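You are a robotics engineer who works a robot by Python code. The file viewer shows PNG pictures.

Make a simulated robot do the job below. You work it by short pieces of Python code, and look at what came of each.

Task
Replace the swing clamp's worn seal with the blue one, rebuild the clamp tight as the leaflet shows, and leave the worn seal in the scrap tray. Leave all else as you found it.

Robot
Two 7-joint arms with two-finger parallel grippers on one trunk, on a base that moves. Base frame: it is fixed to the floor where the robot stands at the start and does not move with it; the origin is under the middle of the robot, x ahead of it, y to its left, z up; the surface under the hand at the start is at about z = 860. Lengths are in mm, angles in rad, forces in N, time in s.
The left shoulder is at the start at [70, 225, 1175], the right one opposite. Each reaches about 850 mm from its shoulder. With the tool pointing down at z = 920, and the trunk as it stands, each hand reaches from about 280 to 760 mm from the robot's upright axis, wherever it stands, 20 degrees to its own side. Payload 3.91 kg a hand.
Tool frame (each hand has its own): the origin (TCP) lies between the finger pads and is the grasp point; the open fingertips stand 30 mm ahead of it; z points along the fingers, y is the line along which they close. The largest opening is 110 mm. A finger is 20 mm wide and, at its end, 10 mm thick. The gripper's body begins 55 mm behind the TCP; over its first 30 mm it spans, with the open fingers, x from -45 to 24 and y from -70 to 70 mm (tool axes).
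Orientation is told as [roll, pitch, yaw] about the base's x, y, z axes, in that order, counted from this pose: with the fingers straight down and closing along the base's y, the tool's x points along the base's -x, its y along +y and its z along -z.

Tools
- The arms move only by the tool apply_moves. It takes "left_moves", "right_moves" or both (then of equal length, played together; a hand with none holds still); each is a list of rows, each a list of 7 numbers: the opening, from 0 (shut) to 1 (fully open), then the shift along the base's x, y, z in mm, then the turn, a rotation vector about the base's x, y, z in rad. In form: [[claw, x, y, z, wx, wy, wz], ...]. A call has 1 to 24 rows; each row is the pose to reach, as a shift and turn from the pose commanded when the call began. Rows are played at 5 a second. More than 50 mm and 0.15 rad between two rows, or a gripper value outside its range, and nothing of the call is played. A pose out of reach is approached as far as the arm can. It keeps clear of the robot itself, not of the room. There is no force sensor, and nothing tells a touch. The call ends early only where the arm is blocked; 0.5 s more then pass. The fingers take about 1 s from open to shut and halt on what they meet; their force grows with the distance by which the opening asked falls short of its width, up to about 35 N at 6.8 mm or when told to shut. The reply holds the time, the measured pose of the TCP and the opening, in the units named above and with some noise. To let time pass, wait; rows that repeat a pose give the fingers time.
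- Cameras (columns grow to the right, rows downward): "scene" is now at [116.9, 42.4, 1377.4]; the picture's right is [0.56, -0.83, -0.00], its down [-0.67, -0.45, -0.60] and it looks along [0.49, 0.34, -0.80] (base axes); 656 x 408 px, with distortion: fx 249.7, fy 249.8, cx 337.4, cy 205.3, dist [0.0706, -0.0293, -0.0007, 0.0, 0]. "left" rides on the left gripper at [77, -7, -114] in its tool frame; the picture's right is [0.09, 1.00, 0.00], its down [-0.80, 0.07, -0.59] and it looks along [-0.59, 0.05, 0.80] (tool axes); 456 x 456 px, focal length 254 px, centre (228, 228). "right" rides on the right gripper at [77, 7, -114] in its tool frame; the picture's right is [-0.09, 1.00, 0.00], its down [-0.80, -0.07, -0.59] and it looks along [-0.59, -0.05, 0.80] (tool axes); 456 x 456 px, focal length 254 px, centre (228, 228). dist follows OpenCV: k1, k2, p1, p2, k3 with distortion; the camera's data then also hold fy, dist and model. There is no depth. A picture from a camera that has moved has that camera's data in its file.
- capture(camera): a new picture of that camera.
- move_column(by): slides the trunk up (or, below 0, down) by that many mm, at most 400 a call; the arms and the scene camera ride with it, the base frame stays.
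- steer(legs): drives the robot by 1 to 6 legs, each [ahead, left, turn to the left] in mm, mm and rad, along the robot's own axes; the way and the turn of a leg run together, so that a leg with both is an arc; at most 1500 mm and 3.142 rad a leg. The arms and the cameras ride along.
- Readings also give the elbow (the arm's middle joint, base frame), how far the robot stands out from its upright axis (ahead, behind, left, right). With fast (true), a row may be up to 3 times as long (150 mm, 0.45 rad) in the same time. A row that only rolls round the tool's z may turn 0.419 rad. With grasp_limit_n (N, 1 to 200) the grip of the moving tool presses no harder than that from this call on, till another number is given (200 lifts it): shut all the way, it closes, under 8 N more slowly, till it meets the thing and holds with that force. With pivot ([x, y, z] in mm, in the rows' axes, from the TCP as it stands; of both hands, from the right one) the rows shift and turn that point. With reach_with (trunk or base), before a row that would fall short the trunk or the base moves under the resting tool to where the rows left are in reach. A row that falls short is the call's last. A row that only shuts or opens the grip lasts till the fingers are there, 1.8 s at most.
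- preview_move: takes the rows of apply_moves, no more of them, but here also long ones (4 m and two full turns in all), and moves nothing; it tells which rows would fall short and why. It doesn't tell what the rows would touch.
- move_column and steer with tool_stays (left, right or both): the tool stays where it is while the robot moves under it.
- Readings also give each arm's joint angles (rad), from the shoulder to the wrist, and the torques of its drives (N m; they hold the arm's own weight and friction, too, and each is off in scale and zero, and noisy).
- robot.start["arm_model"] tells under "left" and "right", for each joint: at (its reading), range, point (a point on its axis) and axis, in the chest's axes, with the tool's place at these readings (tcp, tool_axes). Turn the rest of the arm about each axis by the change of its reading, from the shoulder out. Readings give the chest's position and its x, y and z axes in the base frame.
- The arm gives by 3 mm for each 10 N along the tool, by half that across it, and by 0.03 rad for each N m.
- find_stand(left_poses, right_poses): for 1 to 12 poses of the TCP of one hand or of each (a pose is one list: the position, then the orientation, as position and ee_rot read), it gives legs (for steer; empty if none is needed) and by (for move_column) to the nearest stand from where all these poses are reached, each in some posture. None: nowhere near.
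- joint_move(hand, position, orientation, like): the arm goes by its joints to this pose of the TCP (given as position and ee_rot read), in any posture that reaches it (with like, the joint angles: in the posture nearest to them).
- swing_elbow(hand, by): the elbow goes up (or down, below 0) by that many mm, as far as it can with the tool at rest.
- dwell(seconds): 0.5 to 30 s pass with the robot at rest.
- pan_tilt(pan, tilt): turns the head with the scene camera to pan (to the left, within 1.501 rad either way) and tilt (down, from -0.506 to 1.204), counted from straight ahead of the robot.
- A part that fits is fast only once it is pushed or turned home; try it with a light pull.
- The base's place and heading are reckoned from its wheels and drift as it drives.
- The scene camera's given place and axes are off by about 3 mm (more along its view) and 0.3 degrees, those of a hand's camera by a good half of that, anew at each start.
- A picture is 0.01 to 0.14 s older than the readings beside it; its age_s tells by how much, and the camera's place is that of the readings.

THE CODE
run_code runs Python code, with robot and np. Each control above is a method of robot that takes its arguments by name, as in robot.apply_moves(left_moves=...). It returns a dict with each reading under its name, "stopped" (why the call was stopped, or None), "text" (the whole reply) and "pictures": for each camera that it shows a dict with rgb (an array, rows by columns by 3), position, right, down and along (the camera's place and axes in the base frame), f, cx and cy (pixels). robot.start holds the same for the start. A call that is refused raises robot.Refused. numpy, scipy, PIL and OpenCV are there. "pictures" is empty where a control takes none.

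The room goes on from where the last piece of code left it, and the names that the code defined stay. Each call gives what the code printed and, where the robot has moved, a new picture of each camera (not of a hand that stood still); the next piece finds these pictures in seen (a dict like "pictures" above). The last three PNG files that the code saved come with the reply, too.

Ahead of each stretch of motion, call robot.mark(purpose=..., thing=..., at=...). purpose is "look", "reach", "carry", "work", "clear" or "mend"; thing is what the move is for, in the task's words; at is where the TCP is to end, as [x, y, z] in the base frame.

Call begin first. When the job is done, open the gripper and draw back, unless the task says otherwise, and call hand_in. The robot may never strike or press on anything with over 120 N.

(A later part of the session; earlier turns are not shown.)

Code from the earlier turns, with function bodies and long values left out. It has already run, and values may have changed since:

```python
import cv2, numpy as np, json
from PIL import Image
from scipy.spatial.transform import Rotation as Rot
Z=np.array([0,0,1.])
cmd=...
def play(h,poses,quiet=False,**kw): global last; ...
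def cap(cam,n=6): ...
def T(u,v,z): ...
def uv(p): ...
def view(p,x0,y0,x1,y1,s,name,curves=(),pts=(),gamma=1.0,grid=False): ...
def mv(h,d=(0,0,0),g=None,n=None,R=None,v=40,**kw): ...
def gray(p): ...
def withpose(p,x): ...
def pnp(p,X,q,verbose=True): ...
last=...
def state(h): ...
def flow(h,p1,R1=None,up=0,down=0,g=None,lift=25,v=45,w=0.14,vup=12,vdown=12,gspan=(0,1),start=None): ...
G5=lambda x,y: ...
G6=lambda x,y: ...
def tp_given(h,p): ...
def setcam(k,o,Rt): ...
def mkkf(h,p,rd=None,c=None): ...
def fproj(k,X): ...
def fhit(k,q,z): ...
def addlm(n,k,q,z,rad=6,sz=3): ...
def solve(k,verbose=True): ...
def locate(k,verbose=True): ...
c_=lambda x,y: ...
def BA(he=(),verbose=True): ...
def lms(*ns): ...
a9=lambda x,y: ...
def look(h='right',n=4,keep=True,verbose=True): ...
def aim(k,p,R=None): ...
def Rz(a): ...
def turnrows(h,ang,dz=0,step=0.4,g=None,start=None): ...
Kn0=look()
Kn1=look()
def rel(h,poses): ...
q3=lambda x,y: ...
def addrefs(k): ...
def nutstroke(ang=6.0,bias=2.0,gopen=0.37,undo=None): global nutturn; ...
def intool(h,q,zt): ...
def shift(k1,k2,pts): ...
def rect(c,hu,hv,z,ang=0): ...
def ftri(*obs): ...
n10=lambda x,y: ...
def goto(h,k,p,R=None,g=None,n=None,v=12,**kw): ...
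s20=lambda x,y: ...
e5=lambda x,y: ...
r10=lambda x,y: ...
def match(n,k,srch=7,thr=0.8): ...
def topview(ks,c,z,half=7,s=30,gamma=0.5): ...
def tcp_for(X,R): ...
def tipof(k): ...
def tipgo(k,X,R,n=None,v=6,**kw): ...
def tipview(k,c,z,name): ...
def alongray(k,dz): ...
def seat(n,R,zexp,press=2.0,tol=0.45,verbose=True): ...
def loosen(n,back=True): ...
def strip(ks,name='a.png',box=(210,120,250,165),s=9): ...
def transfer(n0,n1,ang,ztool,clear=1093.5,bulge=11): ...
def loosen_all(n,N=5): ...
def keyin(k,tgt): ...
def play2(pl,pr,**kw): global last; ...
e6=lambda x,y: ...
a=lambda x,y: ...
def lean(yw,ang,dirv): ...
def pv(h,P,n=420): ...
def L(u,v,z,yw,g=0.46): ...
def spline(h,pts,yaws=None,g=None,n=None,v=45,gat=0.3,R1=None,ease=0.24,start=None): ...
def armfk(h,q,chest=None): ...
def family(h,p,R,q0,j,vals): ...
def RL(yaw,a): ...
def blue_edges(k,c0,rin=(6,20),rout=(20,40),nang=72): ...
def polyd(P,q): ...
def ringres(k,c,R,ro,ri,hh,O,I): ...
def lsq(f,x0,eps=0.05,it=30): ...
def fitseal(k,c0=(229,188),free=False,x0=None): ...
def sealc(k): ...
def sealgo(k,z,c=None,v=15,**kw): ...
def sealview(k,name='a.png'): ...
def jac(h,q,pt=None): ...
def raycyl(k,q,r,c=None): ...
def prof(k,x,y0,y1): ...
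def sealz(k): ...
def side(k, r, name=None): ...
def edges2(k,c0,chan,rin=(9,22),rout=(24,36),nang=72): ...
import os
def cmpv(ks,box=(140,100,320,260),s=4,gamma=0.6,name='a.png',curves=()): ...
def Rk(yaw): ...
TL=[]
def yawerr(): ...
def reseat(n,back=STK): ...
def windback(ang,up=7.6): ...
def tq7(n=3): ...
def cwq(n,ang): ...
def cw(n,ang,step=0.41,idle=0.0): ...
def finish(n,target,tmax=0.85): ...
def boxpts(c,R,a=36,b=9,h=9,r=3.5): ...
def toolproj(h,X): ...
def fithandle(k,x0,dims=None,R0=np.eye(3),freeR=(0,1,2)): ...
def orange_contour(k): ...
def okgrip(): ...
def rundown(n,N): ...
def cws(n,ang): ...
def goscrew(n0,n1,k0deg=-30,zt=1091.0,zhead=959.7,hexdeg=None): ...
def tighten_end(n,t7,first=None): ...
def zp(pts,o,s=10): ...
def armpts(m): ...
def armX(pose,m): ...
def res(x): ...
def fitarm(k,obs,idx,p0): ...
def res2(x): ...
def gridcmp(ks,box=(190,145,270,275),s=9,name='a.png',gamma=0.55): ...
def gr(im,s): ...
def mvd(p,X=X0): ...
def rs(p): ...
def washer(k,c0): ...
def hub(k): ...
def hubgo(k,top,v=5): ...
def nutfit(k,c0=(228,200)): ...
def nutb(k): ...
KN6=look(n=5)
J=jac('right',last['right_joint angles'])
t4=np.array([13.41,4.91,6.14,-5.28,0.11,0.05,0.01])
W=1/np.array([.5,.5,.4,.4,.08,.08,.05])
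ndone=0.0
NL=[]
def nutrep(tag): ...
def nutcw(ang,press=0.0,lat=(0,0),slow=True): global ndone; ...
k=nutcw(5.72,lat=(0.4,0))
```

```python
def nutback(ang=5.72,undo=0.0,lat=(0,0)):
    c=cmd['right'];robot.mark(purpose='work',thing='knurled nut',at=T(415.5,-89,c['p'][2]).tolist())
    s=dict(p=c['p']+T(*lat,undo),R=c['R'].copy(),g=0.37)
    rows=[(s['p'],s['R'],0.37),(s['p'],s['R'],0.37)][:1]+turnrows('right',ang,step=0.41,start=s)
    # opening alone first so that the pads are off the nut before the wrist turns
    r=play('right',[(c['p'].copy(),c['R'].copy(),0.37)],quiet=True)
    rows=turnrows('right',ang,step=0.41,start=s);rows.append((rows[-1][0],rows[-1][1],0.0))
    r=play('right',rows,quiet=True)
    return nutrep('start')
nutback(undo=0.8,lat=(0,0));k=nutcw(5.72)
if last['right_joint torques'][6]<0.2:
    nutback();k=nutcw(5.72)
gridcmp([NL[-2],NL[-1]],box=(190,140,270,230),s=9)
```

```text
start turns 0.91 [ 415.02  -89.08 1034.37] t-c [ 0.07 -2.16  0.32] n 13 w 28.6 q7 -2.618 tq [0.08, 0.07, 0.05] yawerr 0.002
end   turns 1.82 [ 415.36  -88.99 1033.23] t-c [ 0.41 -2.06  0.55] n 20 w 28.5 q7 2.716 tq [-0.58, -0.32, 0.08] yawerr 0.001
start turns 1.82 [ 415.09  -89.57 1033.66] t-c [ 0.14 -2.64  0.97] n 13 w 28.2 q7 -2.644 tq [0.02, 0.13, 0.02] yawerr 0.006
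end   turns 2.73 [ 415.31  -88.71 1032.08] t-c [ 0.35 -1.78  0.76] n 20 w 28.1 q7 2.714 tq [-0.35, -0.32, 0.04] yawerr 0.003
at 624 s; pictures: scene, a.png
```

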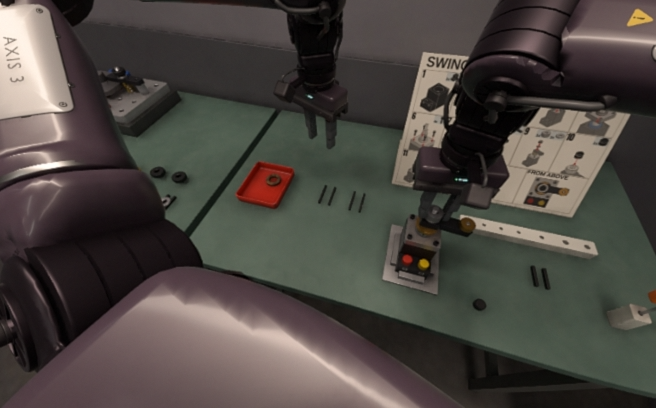

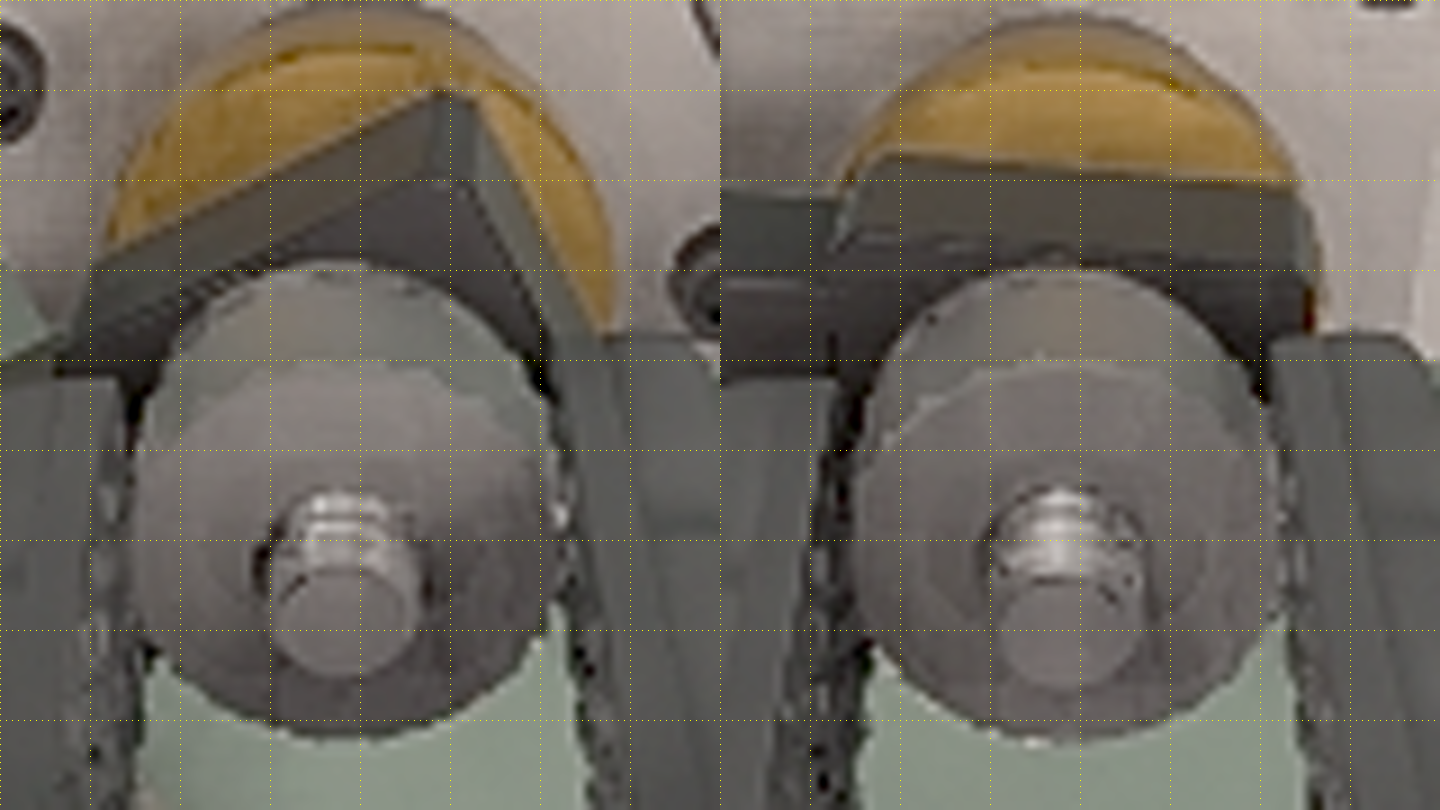

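```python
nutback();k=nutcw(5.72)
if last['right_joint torques'][6]<0.15:
    nutback(undo=0.3);k=nutcw(2.6)
gridcmp([NL[-2],NL[-1]],box=(190,140,270,230),s=9)
```

```text
start turns 2.73 [ 415.41  -89.24 1030.97] t-c [ 0.46 -2.31 -0.35] n 13 w 28.5 q7 -2.604 tq [0.07, 0.06, 0.04] yawerr -0.002
end   turns 3.64 [ 415.81  -89.05 1030.31] t-c [ 0.86 -2.12  0.36] n 20 w 28.4 q7 2.721 tq [-0.36, -0.06, 0.06] yawerr -0.000
start turns 3.64 [ 415.32  -89.86 1030.03] t-c [ 0.37 -2.93 -0.23] n 13 w 28.8 q7 -2.592 tq [0.0, 0.04, 0.02] yawerr 0.005
end   turns 4.06 [ 414.73  -88.64 1030.32] t-c [-0.22 -1.72  0.69] n 11 w 28.1 q7 -0.349 tq [-0.01, -0.46, 0.25] yawerr 0.007
at 639 s; pictures: scene, right, a.png
```

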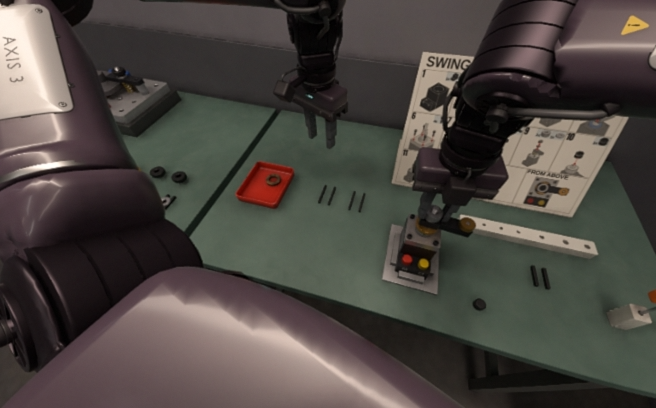

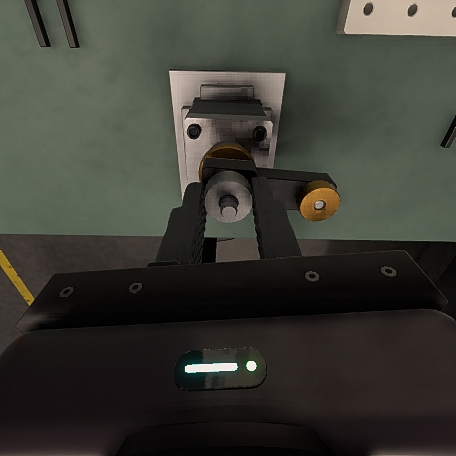

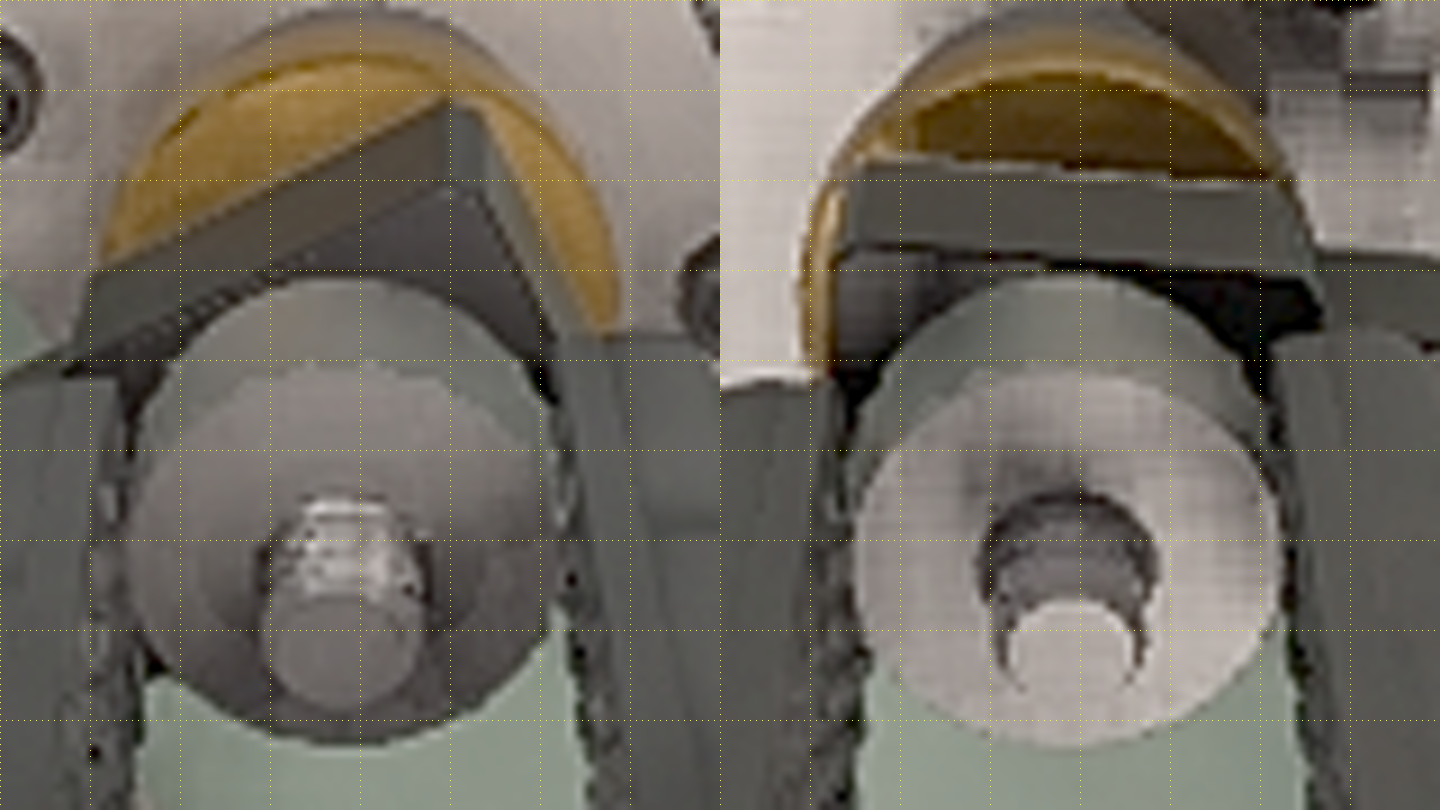

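```python
def nutstep(ang):
    global ndone
    c=cmd['right'];ax=-c['R'][:,2];fr=[ang] if ang<=0.15 else [ang-0.07,ang]
    r=play('right',[(c['p'].copy(),Rot.from_rotvec(-ax*a).as_matrix()@c['R'],0.0) for a in fr],quiet=True);ndone+=ang
    k=cap('right',3);NS.append(k);t7=last['right_joint torques'][6]
    print('  turns %.3f tq7 %.2f yawerr %.3f w %.1f q7 %.2f'%(ndone/2/np.pi,t7,yawerr(),last['right_gripper_width'],last['right_joint angles'][6]),r['stopped'] or '');return t7
NS=[];tp=0.25
for i in range(6):
    t7=nutstep(0.42)
    if t7>0.95 or last['right_joint angles'][6]>2.45: break
Image.fromarray(np.vstack([cv2.resize((255*(k_['rgb'][168:192,200:258]/255.)**0.5).astype(np.uint8),None,fx=10,fy=8,interpolation=cv2.INTER_CUBIC) for k_ in NS])).save('a.png')
```

```text
turns 4.122 tq7 0.37 yawerr 0.012 w 28.1 q7 0.04 
  turns 4.189 tq7 0.39 yawerr 0.014 w 28.5 q7 0.45 
  turns 4.256 tq7 0.36 yawerr 0.011 w 28.4 q7 0.87 
  turns 4.323 tq7 0.17 yawerr 0.004 w 28.6 q7 1.29 
  turns 4.389 tq7 0.28 yawerr 0.009 w 29.0 q7 1.71 
  turns 4.456 tq7 0.38 yawerr 0.014 w 28.6 q7 2.12
at 643 s; pictures: scene, right, a.png
```

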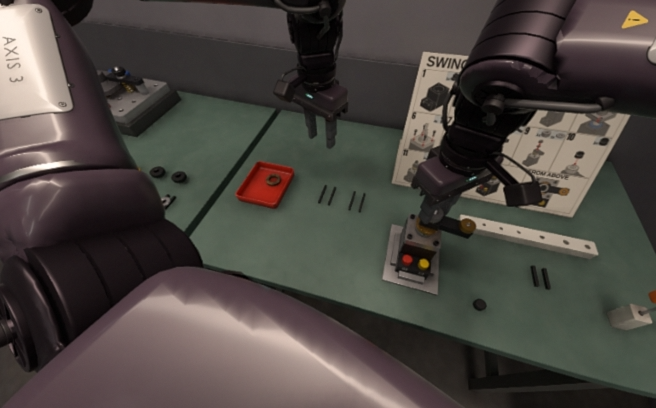

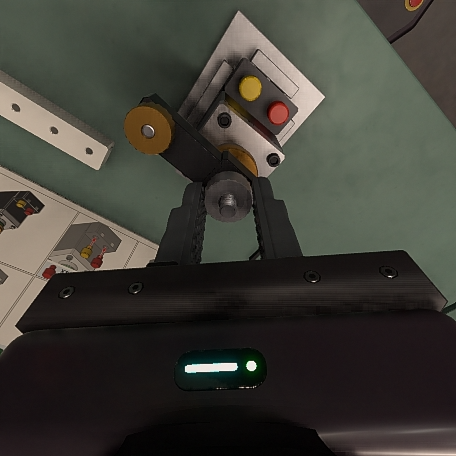

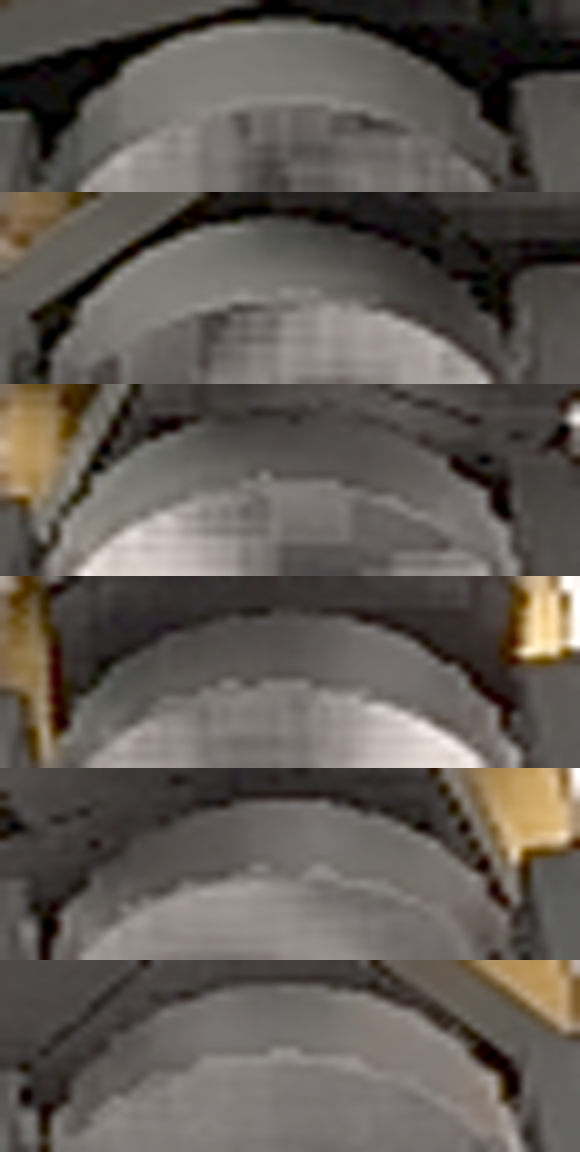

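```python
import inspect
print(len(NS),len(NL))
print(state('right'))
```

```text
6 9
right cmd [ 414.95  -86.93 1029.63] read-cmd [-0.07 -1.87 -0.53] cam-cmd [ 1.81 -0.72  2.14] rerr [-0.0, 0.006, 0.014] [-0.001, 0.001, 0.012] w 28.6 
     tq [13.24, 4.63, 6.33, -4.74, -0.64, -0.01, 0.38] q [2.217, 0.075, -1.881, 1.676, -1.244, 0.616, 2.117]
(array([ 423.12,   48.38, 1031.77]), array([[-0.49, -0.87, -0.  ],
       [-0.87,  0.49, -0.  ],
       [ 0.  , -0.  , -1.  ]]))
at 643 s; pictures: none, as the robot has not moved
```

```python
ims=[]
for k_ in [NL[-1]]+NS:
    view(k_,185,150,275,290,5,'t.png',gamma=0.55);ims.append(np.array(Image.open('t.png')))
os.remove('t.png')
Image.fromarray(np.vstack([np.hstack(ims[:4]),np.hstack(ims[3:7])])).save('a.png')
k=cap('right',6)
view(k,0,0,456,456,2,'b.png',gamma=0.7)
```

```text
at 643 s; pictures: a.png, b.png
```

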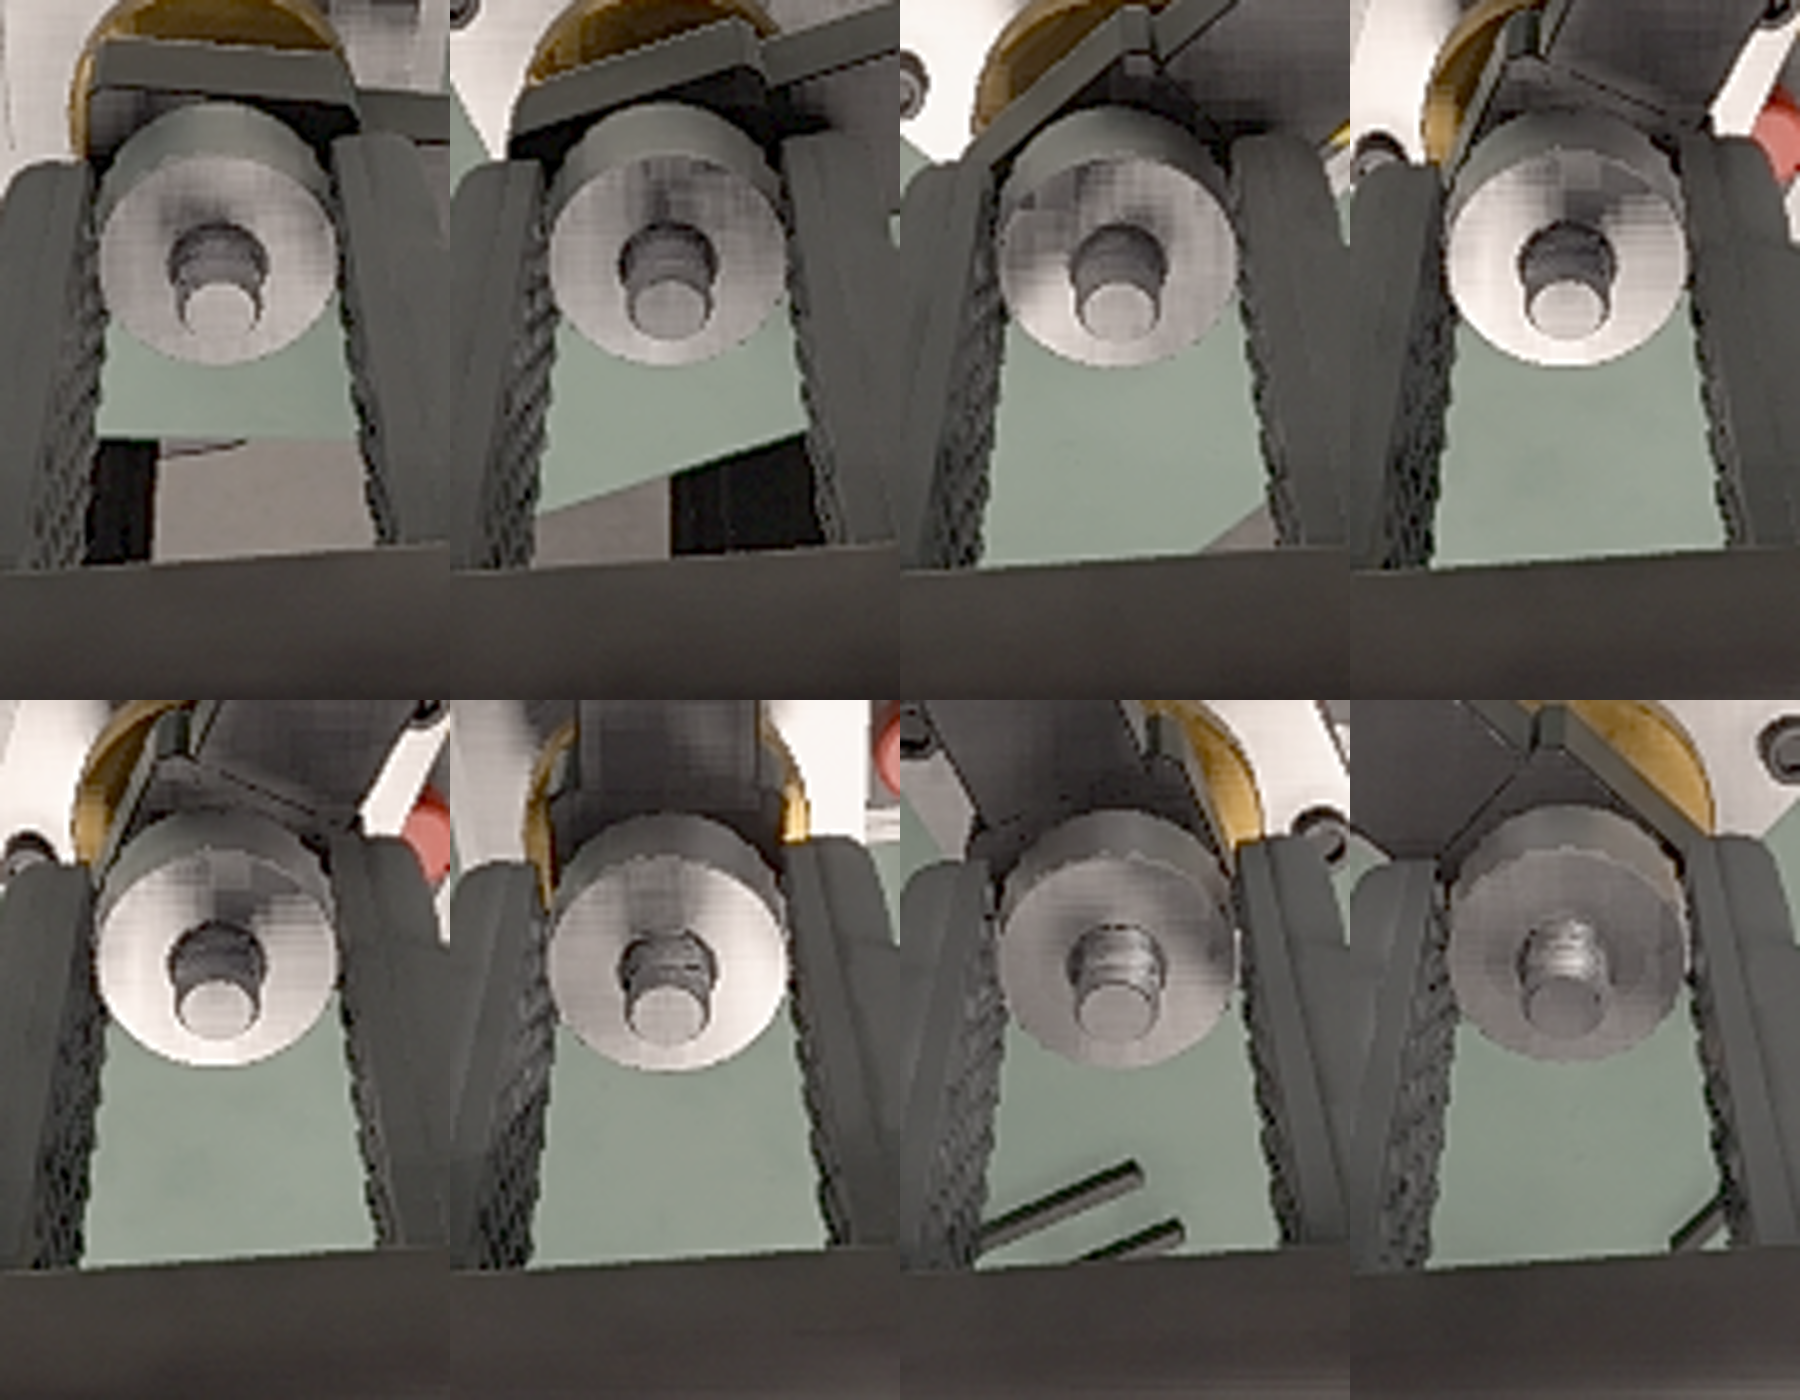

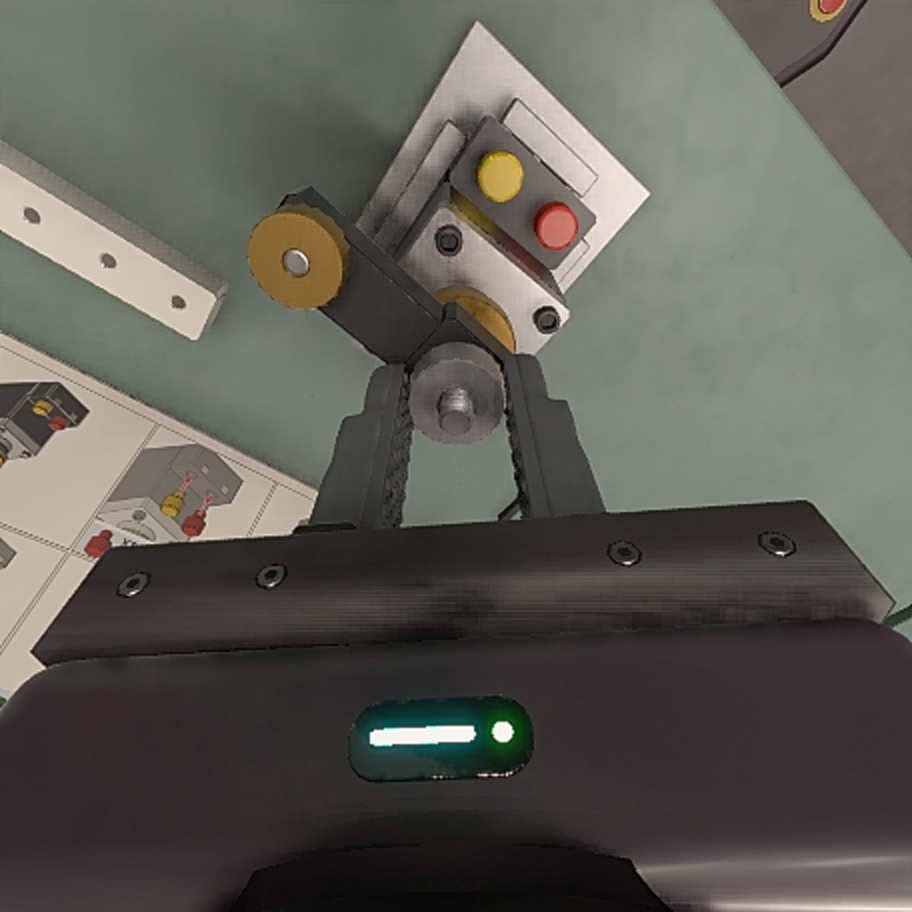

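```python
print(NL[-1].keys()); print(NS[-1].keys())
names=[(n,type(v).__name__,(len(v) if hasattr(v,'__len__') else v)) for n,v in globals().items() if not n.startswith('_') and not callable(v) and not inspect.ismodule(v) and isinstance(v,(list,float,int))]
print(names)
print(last['text'])
```

```text
dict_keys(['position', 'right', 'down', 'along', 'f', 'cx', 'cy', 'age_s', 'rgb', 'h', 'pri', 'cmd', 'o', 'Rt', 'obs', 'g', 'sd'])
dict_keys(['position', 'right', 'down', 'along', 'f', 'cx', 'cy', 'age_s', 'rgb'])
[('P', 'list', 12), ('th0', 'float64', np.float64(0.32114058236695664)), ('lh', 'float64', np.float64(300.6719803527193)), ('poses', 'list', 15), ('z', 'int', 1023), ('th', 'float64', np.float64(0.3246312408709453)), ('AXu', 'float', 414.8), ('AXv', 'float', -87.5), ('feat', 'list', 24), ('pts', 'list', 7), ('i', 'int', 5), ('zt', 'list', 13), ('pp', 'list', 3), ('CAPz', 'float', 891.0), ('KF', 'list', 79), ('SP', 'float', 1.1), ('SR', 'float', 0.003), ('nutturn', 'float', 30.0), ('YL', 'float64', np.float64(-1.2461650859239513)), ('P_', 'list', 3), ('ar', 'float64', np.float64(0.059341194567807204)), ('cs', 'list', 2), ('a_', 'float', 3.05), ('YB', 'float64', np.float64(-2.8169614127188476)), ('KW', 'list', 4), ('rows', 'list', 3), ('ZH', 'float', 955.0), ('Y0', 'float64', np.float64(0.8482300164692441)), ('ks', 'list', 13), ('STK', 'float64', np.float64(5.235987755982989)), ('PIT', 'float', 1.0), ('out', 'list', 4), ('zb', 'float64', np.float64(1082.8149323983773)), ('EXT', 'float64', np.float64(0.22689280275926285)), ('g0', 'float', 0.82), ('pl', 'list', 16), ('yw', 'float64', np.float64(-1.0629055144645467)), ('YS', 'float', -0.3), ('hs', 'list', 4), ('ims', 'list', 7), ('e_', 'float64', np.float64(0.11765591965963887)), ('ang', 'float64', np.float64(2.052158496227171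)), ('g', 'float', 0.0), ('P2', 'list', 8), ('base', 'list', 5), ('ex', 'list', 7), ('j', 'float64', np.float64(129.5)), ('up', 'list', 2), ('Q', 'list', 7), ('AL', 'float', 0.07), ('upb', 'list', 2), ('t_', 'list', 7), ('y', 'int', 1080), ('lk_', 'list', 15), ('i0', 'int', 3), ('PL', 'list', 14), ('PR', 'list', 16), ('A_', 'list', 16), ('D2R', 'float', 0.017453292519943295), ('ydeg', 'int', -90), ('TL', 'list', 51), ('t7', 'float', 0.38), ('TW', 'float', 2.0), ('STK2', 'float', 5.323254218582705), ('r_', 'float', 0.6018518518518519), ('LK', 'float64', np.float64(108.98066786200712)), ('Pt', 'list', 14), ('z0', 'float64', np.float64(1013.3390922662105)), ('kd', 'int', -90), ('iA0', 'list', 7), ('ko', 'list', 1), ('x_', 'int', 1350), ('sel', 'list', 6), ('YN', 'float', -0.12), ('ndone', 'float', 28.00000000000001), ('NL', 'list', 9), ('NS', 'list', 6), ('tp', 'float', 0.25)]
t: 643.5
left_position: [477.9, 333.2, 1029.5]
left_ee_rot: [-0.007, -0.002, -0.101]
left_gripper_width: 44.0
left_joint angles: [2.517, 0.859, -2.475, 1.763, -1.353, 0.529, 2.162]
left_joint torques: [13.49, -6.35, 10.62, -3.05, 0.0, -0.15, 0.0]
left_elbow: [204.2, 442.7, 1328.1]
right_position: [421.7, 46.7, 1029.1]
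right_ee_rot: [0.005, 0.003, 1.057]
right_gripper_width: 28.6
right_joint angles: [2.217, 0.075, -1.881, 1.676, -1.244, 0.616, 2.117]
right_joint torques: [13.24, 4.63, 6.33, -4.74, -0.64, -0.01, 0.38]
right_elbow: [314.1, -228.4, 1346.0]
right joints allow a turn about the tool's z of: [0.873, -4.712]
trunk travel left (down, up): [-666.0, 274.0]
robot x, y, heading: [-1.2, -1.0, 0.002]
stands out: [530.0, 265.0, 528.0, 287.0]
chest position: [4.4, 2.0, 1170.1]
chest axes: [[1.0, 0.0001, -0.0043], [-0.0001, 1.0, -0.0018], [0.0043, 0.0018, 1.0]]
head pan, tilt: [0.593, 0.927]
at 643 s; pictures: none, as the robot has not moved
```

```python
print(TL[:51])
k=cap('right',8)
gridcmp([Kn0,Kn1,k],box=(190,150,270,250),s=8,name='a.png',gamma=0.6)
for kk in (Kn0,Kn1): print(uv(kk['o']), kk.get('g'))
```

```text
62,  56],
        ...,
        [ 98, 108,  92],
        [100, 110,  94],
        [ 98, 108,  93]],

       [[ 72,  63,  58],
        [ 72,  64,  59],
        [ 72,  64,  58],
        ...,
        [ 98, 108,  93],
        [ 98, 108,  93],
        [ 98, 108,  94]],

       ...,

       [[ 78,  66,  64],
        [ 81,  68,  66],
        [ 82,  68,  66],
        ...,
        [ 80,  62,  66],
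        [ 80,  62,  66],
        [ 80,  62,  66]],

       [[ 81,  68,  66],
        [ 82,  68,  67],
        [ 83,  70,  68],
        ...,
        [ 79,  60,  65],
        [ 79,  61,  64],
        [ 80,  62,  66]],

       [[ 82,  70,  68],
        [ 84,  70,  70],
        [ 84,  70,  68],
        ...,
        [ 78,  60,  64],
        [ 78,  59,  63],
        [ 78,  60,  63]]], shape=(456, 456, 3), dtype=uint8), 'h': 'right', 'pri': [(array([ 435.91,   78.41, 1080.65]), array([[-0.98,  0.21,  0.  ],
       [ 0.21,  0.98,  0.  ],
       [-0.  ,  0.  , -1.  ]])), (array([ 435.8,   78.3, 1080.7]), array([[-0.98,  0.21,  0.  ],
       [ 0.21,  0.98,  0.  ],
       [-0.  ,  0.  , -1.  ]]))], 'cmd': (array([ 433.99,   81.34, 1076.93]), array([[-0.98,  0.21, -0.  ],
       [ 0.21,  0.98,  0.  ],
       [-0.  ,  0.  , -1.  ]])), 'o': array([ 435.9 ,   78.31, 1080.58]), 'Rt': array([[-0.98,  0.21,  0.  ],
       [ 0.21,  0.98,  0.  ],
       [-0.  ,  0.  , -1.  ]]), 'obs': {'pFR': array([114.21,  80.14]), 'pBL': array([261.98, 125.38]), 'yel': array([153.66,  92.85]), 'red': array([177.41,  71.75]), 'k1': array([137.26,  72.17]), 'k2': array([170.48,  38.16]), 'r1': array([ 65.17, 214.39]), 'r2': array([ 72.95, 207.52]), 'r3': array([ 88.04, 231.2 ]), 'r4': array([ 95.98, 225.4 ]), 'b0': array([330.35,  93.85]), 'b1': array([351.95,  78.78]), 'b2': array([402.42,  44.52]), 'b3': array([429.34,  25.24]), 'b4': array([348.19, 133.78]), 'b6': array([415.21,  92.73]), 'b7': array([439.62,  77.65])}, 'g': array([[[0.47, 0.44, 0.41],
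        [0.47, 0.44, 0.41],
        [0.47, 0.44, 0.41],
        ...,
        [0.56, 0.6 , 0.54],
        [0.56, 0.6 , 0.54],
        [0.56, 0.6 , 0.55]],

       [[0.47, 0.44, 0.41],
        [0.47, 0.44, 0.41],
        [0.47, 0.43, 0.41],
        ...,
        [0.56, 0.6 , 0.54],
        [0.57, 0.6 , 0.55],
        [0.56, 0.6 , 0.55]],

       [[0.47, 0.43, 0.41],
        [0.47, 0.44, 0.41],
        [0.47, 0.44, 0.41],
        ...,
        [0.56, 0.6 , 0.54],
        [0.56, 0.6 , 0.55],
        [0.56, 0.6 , 0.55]],

       ...,

       [[0.5 , 0.45, 0.44],
        [0.5 , 0.45, 0.45],
        [0.51, 0.46, 0.45],
        ...,
        [0.5 , 0.43, 0.44],
        [0.5 , 0.43, 0.44],
        [0.5 , 0.43, 0.44]],

       [[0.5 , 0.45, 0.45],
        [0.51, 0.45, 0.45],
        [0.51, 0.46, 0.45],
        ...,
        [0.5 , 0.42, 0.44],
        [0.5 , 0.42, 0.44],
        [0.5 , 0.43, 0.44]],

       [[0.51, 0.46, 0.45],
        [0.51, 0.46, 0.45],
        [0.51, 0.46, 0.45],
        ...,
        [0.49, 0.42, 0.44],
        [0.49, 0.42, 0.43],
        [0.49, 0.42, 0.44]]], shape=(456, 456, 3), dtype=float32), 'sd': array([0.34, 0.25, 0.17, 0.  , 0.  , 0.  ])}, {'position': array([ 366.7 ,  116.4 , 1194.08]), 'right': array([0.48, 0.88, 0.  ]), 'down': array([ 0.7 , -0.39,  0.59]), 'along': array([ 0.52, -0.28, -0.8 ]), 'f': 254.2, 'cx': 228.0, 'cy': 228.0, 'age_s': 0.031, 'rgb': array([[[79, 70, 63],
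        [77, 68, 62],
        [78, 69, 62],
        ...,
        [84, 93, 80],
        [83, 92, 80],
        [82, 92, 80]],

       [[77, 68, 62],
        [78, 69, 62],
        [78, 69, 62],
        ...,
        [85, 94, 81],
        [86, 96, 83],
        [86, 95, 82]],

       [[78, 68, 62],
        [77, 68, 62],
        [78, 70, 63],
        ...,
        [84, 94, 80],
        [85, 95, 81],
        [84, 94, 80]],

       ...,

       [[76, 64, 62],
        [77, 64, 63],
        [78, 65, 64],
        ...,
        [74, 57, 60],
        [76, 58, 62],
        [75, 58, 61]],

       [[84, 70, 69],
        [84, 70, 68],
        [85, 72, 70],
        ...,
        [75, 57, 60],
        [76, 58, 62],
        [76, 58, 62]],

       [[84, 69, 68],
        [83, 70, 68],
        [81, 68, 66],
        ...,
        [74, 56, 60],
        [75, 57, 61],
        [75, 56, 61]]], shape=(456, 456, 3), dtype=uint8), 'h': 'right', 'pri': [(array([ 434.68,   80.08, 1081.37]), array([[-0.91,  0.41,  0.  ],
       [ 0.41,  0.91, -0.  ],
       [-0.  ,  0.  , -1.  ]])), (array([ 435.8,   78.7, 1080.6]), array([[-0.91,  0.41,  0.  ],
       [ 0.41,  0.91,  0.  ],
       [-0.  ,  0.  , -1.  ]]))], 'cmd': (array([ 433.99,   81.34, 1076.89]), array([[-0.89,  0.46, -0.  ],
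       [ 0.46,  0.89,  0.  ],
       [-0.  ,  0.  , -1.  ]])), 'o': array([ 435.71,   78.94, 1080.38]), 'Rt': array([[-0.92,  0.4 ,  0.  ],
       [ 0.4 ,  0.92,  0.  ],
       [-0.  ,  0.  , -1.  ]]), 'obs': {'pFR': array([115.05, 106.01]), 'pFL': array([167.74,  18.34]), 'pBL': array([262.78, 118.11]), 'yel': array([150.59, 110.04]), 'red': array([168.57,  84.88]), 'k1': array([133.7 ,  93.68]), 'k2': array([157.61,  54.06]), 'h3': array([177.2 , 251.14]), 'h2': array([190.36, 239.07]), 'r1': array([ 95.85, 238.32]), 'r2': array([101.52, 231.04]), 'b1': array([348.42,  49.72]), 'b4': array([355.59, 107.73]), 'b6': array([423.12,  47.84])}, 'g': array([[[0.49, 0.46, 0.43],
        [0.49, 0.45, 0.43],
        [0.49, 0.46, 0.43],
        ...,
        [0.51, 0.55, 0.5 ],
        [0.51, 0.55, 0.5 ],
        [0.51, 0.55, 0.5 ]],

       [[0.49, 0.45, 0.43],
        [0.49, 0.46, 0.43],
        [0.49, 0.46, 0.43],
        ...,
        [0.52, 0.55, 0.5 ],
        [0.52, 0.55, 0.51],
        [0.52, 0.55, 0.5 ]],

       [[0.49, 0.45, 0.43],
        [0.49, 0.45, 0.43],
        [0.49, 0.46, 0.43],
        ...,
        [0.51, 0.55, 0.5 ],
        [0.52, 0.55, 0.5 ],
        [0.52, 0.55, 0.5 ]],

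       ...,

       [[0.49, 0.44, 0.44],
        [0.49, 0.44, 0.44],
        [0.49, 0.44, 0.44],
        ...,
        [0.48, 0.41, 0.42],
        [0.48, 0.41, 0.43],
        [0.48, 0.41, 0.43]],

       [[0.51, 0.46, 0.45],
        [0.51, 0.46, 0.45],
        [0.51, 0.46, 0.45],
        ...,
        [0.48, 0.41, 0.42],
        [0.48, 0.41, 0.43],
        [0.48, 0.41, 0.43]],

       [[0.51, 0.46, 0.45],
        [0.51, 0.46, 0.45],
        [0.51, 0.46, 0.45],
        ...,
        [0.48, 0.4 , 0.42],
        [0.48, 0.41, 0.42],
        [0.48, 0.41, 0.43]]], shape=(456, 456, 3), dtype=float32), 'sd': array([0.34, 0.27, 0.23, 0.  , 0.  , 0.  ])}]
[ 415.28  -88.23 1030.75] [[[0.53 0.56 0.51]
  [0.53 0.56 0.51]
  [0.53 0.56 0.51]
  ...
  [0.58 0.61 0.56]
  [0.58 0.61 0.56]
  [0.58 0.61 0.55]]

 [[0.53 0.56 0.51]
  [0.53 0.56 0.51]
  [0.53 0.56 0.51]
  ...
  [0.58 0.61 0.56]
  [0.58 0.61 0.56]
  [0.58 0.61 0.56]]

 [[0.53 0.56 0.51]
  [0.53 0.56 0.51]
  [0.53 0.56 0.51]
  ...
  [0.58 0.61 0.56]
  [0.58 0.61 0.55]
  [0.58 0.61 0.55]]

 ...

 [[0.38 0.33 0.33]
  [0.38 0.33 0.33]
  [0.38 0.34 0.34]
  ...
  [0.55 0.49 0.49]
  [0.55 0.49 0.49]
  [0.55 0.49 0.49]]

 [[0.38 0.33 0.33]
  [0.38 0.33 0.33]
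  [0.38 0.33 0.33]
  ...
  [0.53 0.47 0.47]
  [0.53 0.47 0.47]
  [0.53 0.47 0.47]]

 [[0.37 0.33 0.33]
  [0.38 0.33 0.33]
  [0.38 0.33 0.33]
  ...
  [0.52 0.45 0.46]
  [0.52 0.45 0.46]
  [0.52 0.45 0.46]]]
[ 415.    -87.82 1030.75] [[[0.51 0.54 0.49]
  [0.51 0.55 0.5 ]
  [0.51 0.55 0.5 ]
  ...
  [0.47 0.44 0.42]
  [0.47 0.44 0.41]
  [0.47 0.44 0.41]]

 [[0.51 0.54 0.49]
  [0.51 0.55 0.5 ]
  [0.51 0.55 0.5 ]
  ...
  [0.47 0.44 0.41]
  [0.47 0.44 0.41]
  [0.48 0.44 0.42]]

 [[0.51 0.55 0.49]
  [0.51 0.55 0.5 ]
  [0.51 0.55 0.5 ]
  ...
  [0.47 0.43 0.41]
  [0.47 0.44 0.41]
  [0.48 0.44 0.41]]

 ...

 [[0.37 0.31 0.32]
  [0.37 0.31 0.32]
  [0.37 0.31 0.32]
  ...
  [0.7  0.64 0.62]
  [0.7  0.64 0.62]
  [0.7  0.64 0.62]]

 [[0.37 0.31 0.32]
  [0.37 0.31 0.32]
  [0.37 0.31 0.32]
  ...
  [0.64 0.58 0.56]
  [0.64 0.57 0.56]
  [0.64 0.57 0.56]]

 [[0.37 0.31 0.32]
  [0.37 0.31 0.32]
  [0.37 0.31 0.32]
  ...
  [0.59 0.53 0.52]
  [0.59 0.53 0.52]
  [0.59 0.53 0.52]]]
at 643 s; pictures: a.png
```

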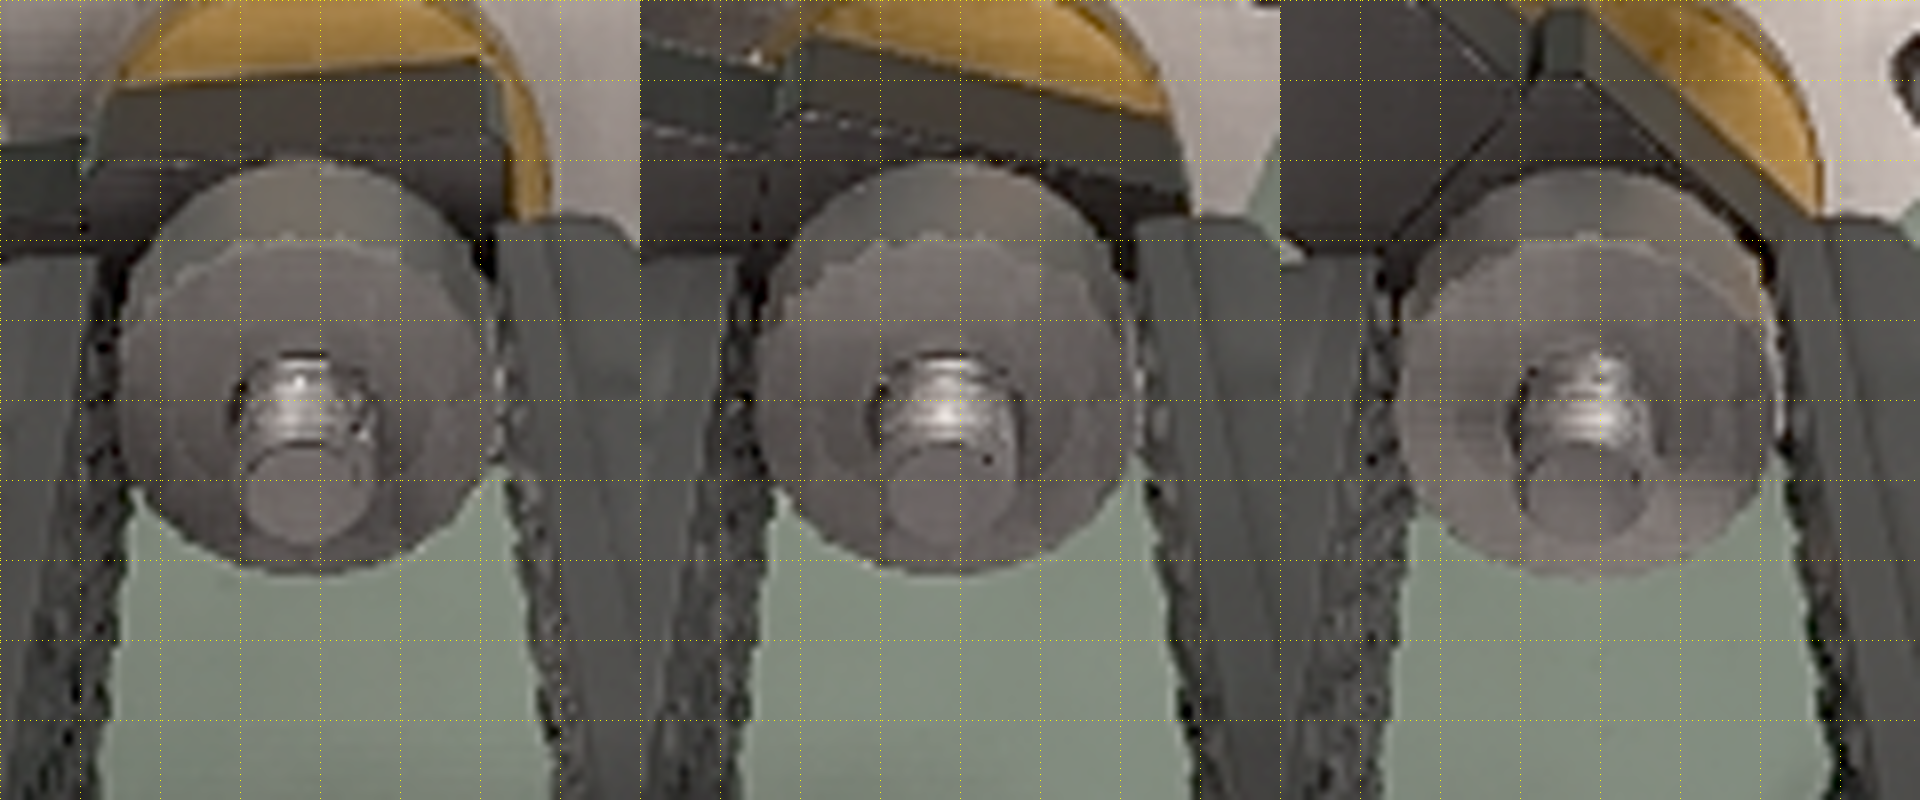

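```python
robot.mark(purpose='work',thing='knurled nut',at=cmd['right']['p'].tolist())
NS2=[cap('right',10)]
for i in range(4):
    c=cmd['right'];ax=-c['R'][:,2]
    r=play('right',[(c['p'].copy(),Rot.from_rotvec(-ax*0.14).as_matrix()@c['R'],0.0)],quiet=True,grasp_limit_n=200);ndone+=0.14
    t7a=r['right_joint torques'][6];wa=r['right_gripper_width']
    ws=[];ts=[]
    for j in range(4):
        q=robot.capture(camera='right');ws.append(q['right_gripper_width']);ts.append(q['right_joint torques'][6])
    NS2.append(cap('right',10))
    print('turns %.3f'%(ndone/2/np.pi),t7a,wa,ts,ws,'yawerr %.3f'%yawerr(),last['right_joint angles'][6],r['stopped'])
    if max(ts)>0.8: break
gridcmp(NS2[:3],box=(195,160,265,235),s=9,name='a.png',gamma=0.6)
gridcmp(NS2[2:],box=(195,160,265,235),s=9,name='b.png',gamma=0.6)
```

```text
Traceback (most recent call last):
  File "code211", line 9, in <module>
    q=robot.capture(camera='right');ws.append(q['right_gripper_width']);ts.append(q['right_joint torques'][6])
                                              ~^^^^^^^^^^^^^^^^^^^^^^^
KeyError: 'right_gripper_width'
at 644 s; pictures: scene, right
```

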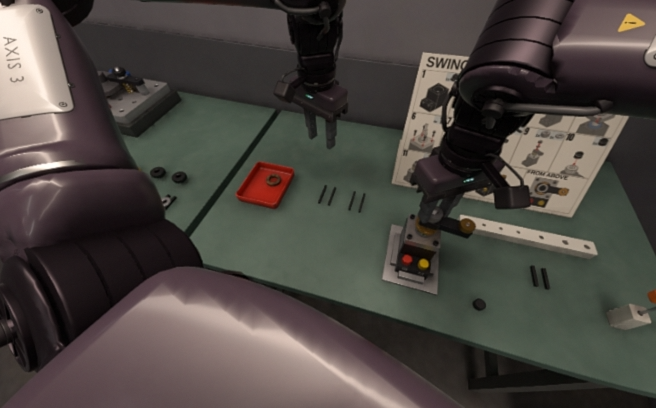

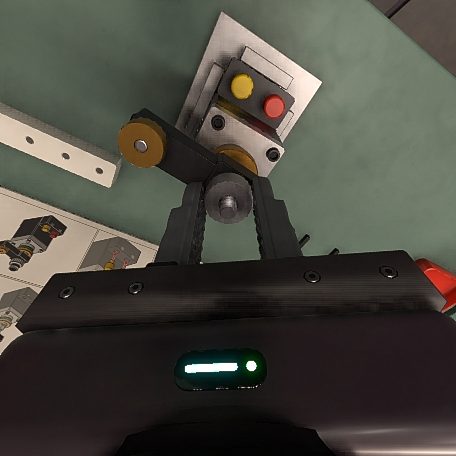

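```python
print(t7a,wa,'yawerr %.3f'%yawerr(),last['right_joint angles'][6],ndone/2/np.pi)
NS2.append(cap('right',10))
gridcmp(NS2,box=(195,160,265,235),s=12,name='a.png',gamma=0.6)
```

```text
0.2 28.9 yawerr 0.004 2.279 4.478620098605937
at 644 s; pictures: a.png
```

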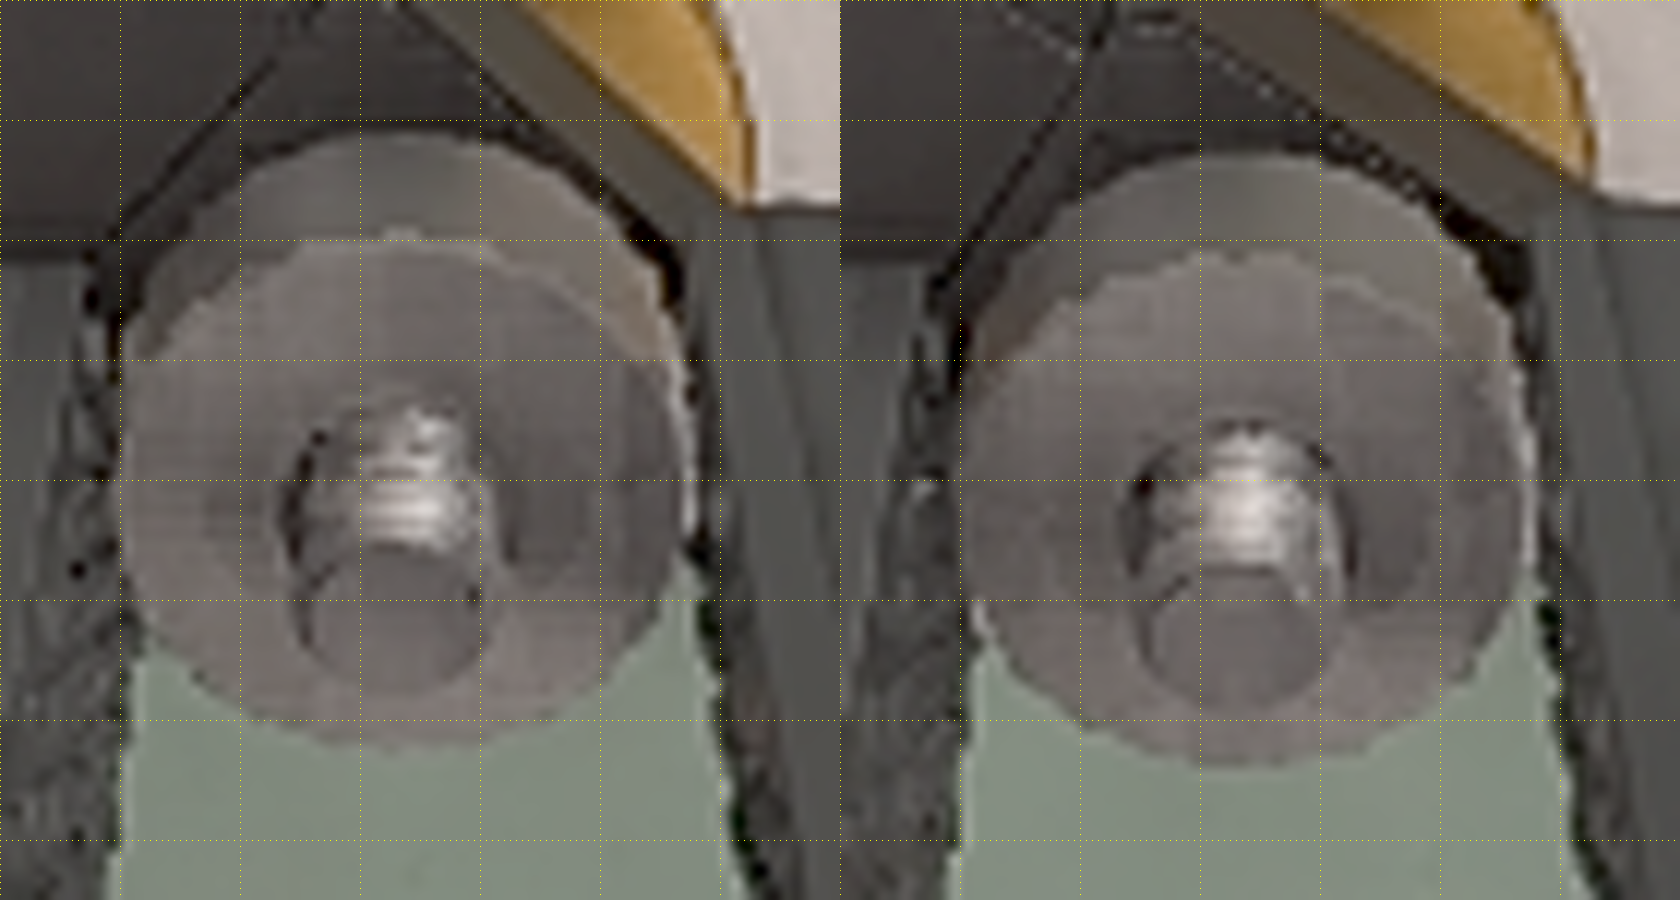

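```python
def nstep(ang):
    global ndone
    c=cmd['right'];ax=-c['R'][:,2]
    r=play('right',[(c['p'].copy(),Rot.from_rotvec(-ax*ang).as_matrix()@c['R'],0.0)],quiet=True);ndone+=ang
    NS2.append(cap('right',6))
    print('turns %.3f tq7 %.2f w %.1f yawerr %.3f q7 %.3f'%(ndone/2/np.pi,r['right_joint torques'][6],r['right_gripper_width'],yawerr(),r['right_joint angles'][6]),r['stopped'] or '')
    return r['right_joint torques'][6]
robot.mark(purpose='work',thing='knurled nut',at=cmd['right']['p'].tolist())
for i in range(3): nstep(-0.14)
gridcmp(NS2[-4:],box=(195,160,265,235),s=7,name='a.png',gamma=0.6)
```

```text
turns 4.456 tq7 -0.22 w 28.9 yawerr -0.006 q7 2.157 
turns 4.434 tq7 -0.27 w 28.9 yawerr -0.006 q7 2.023 
turns 4.412 tq7 -0.08 w 28.7 yawerr -0.003 q7 1.901
at 646 s; pictures: scene, right, a.png
```

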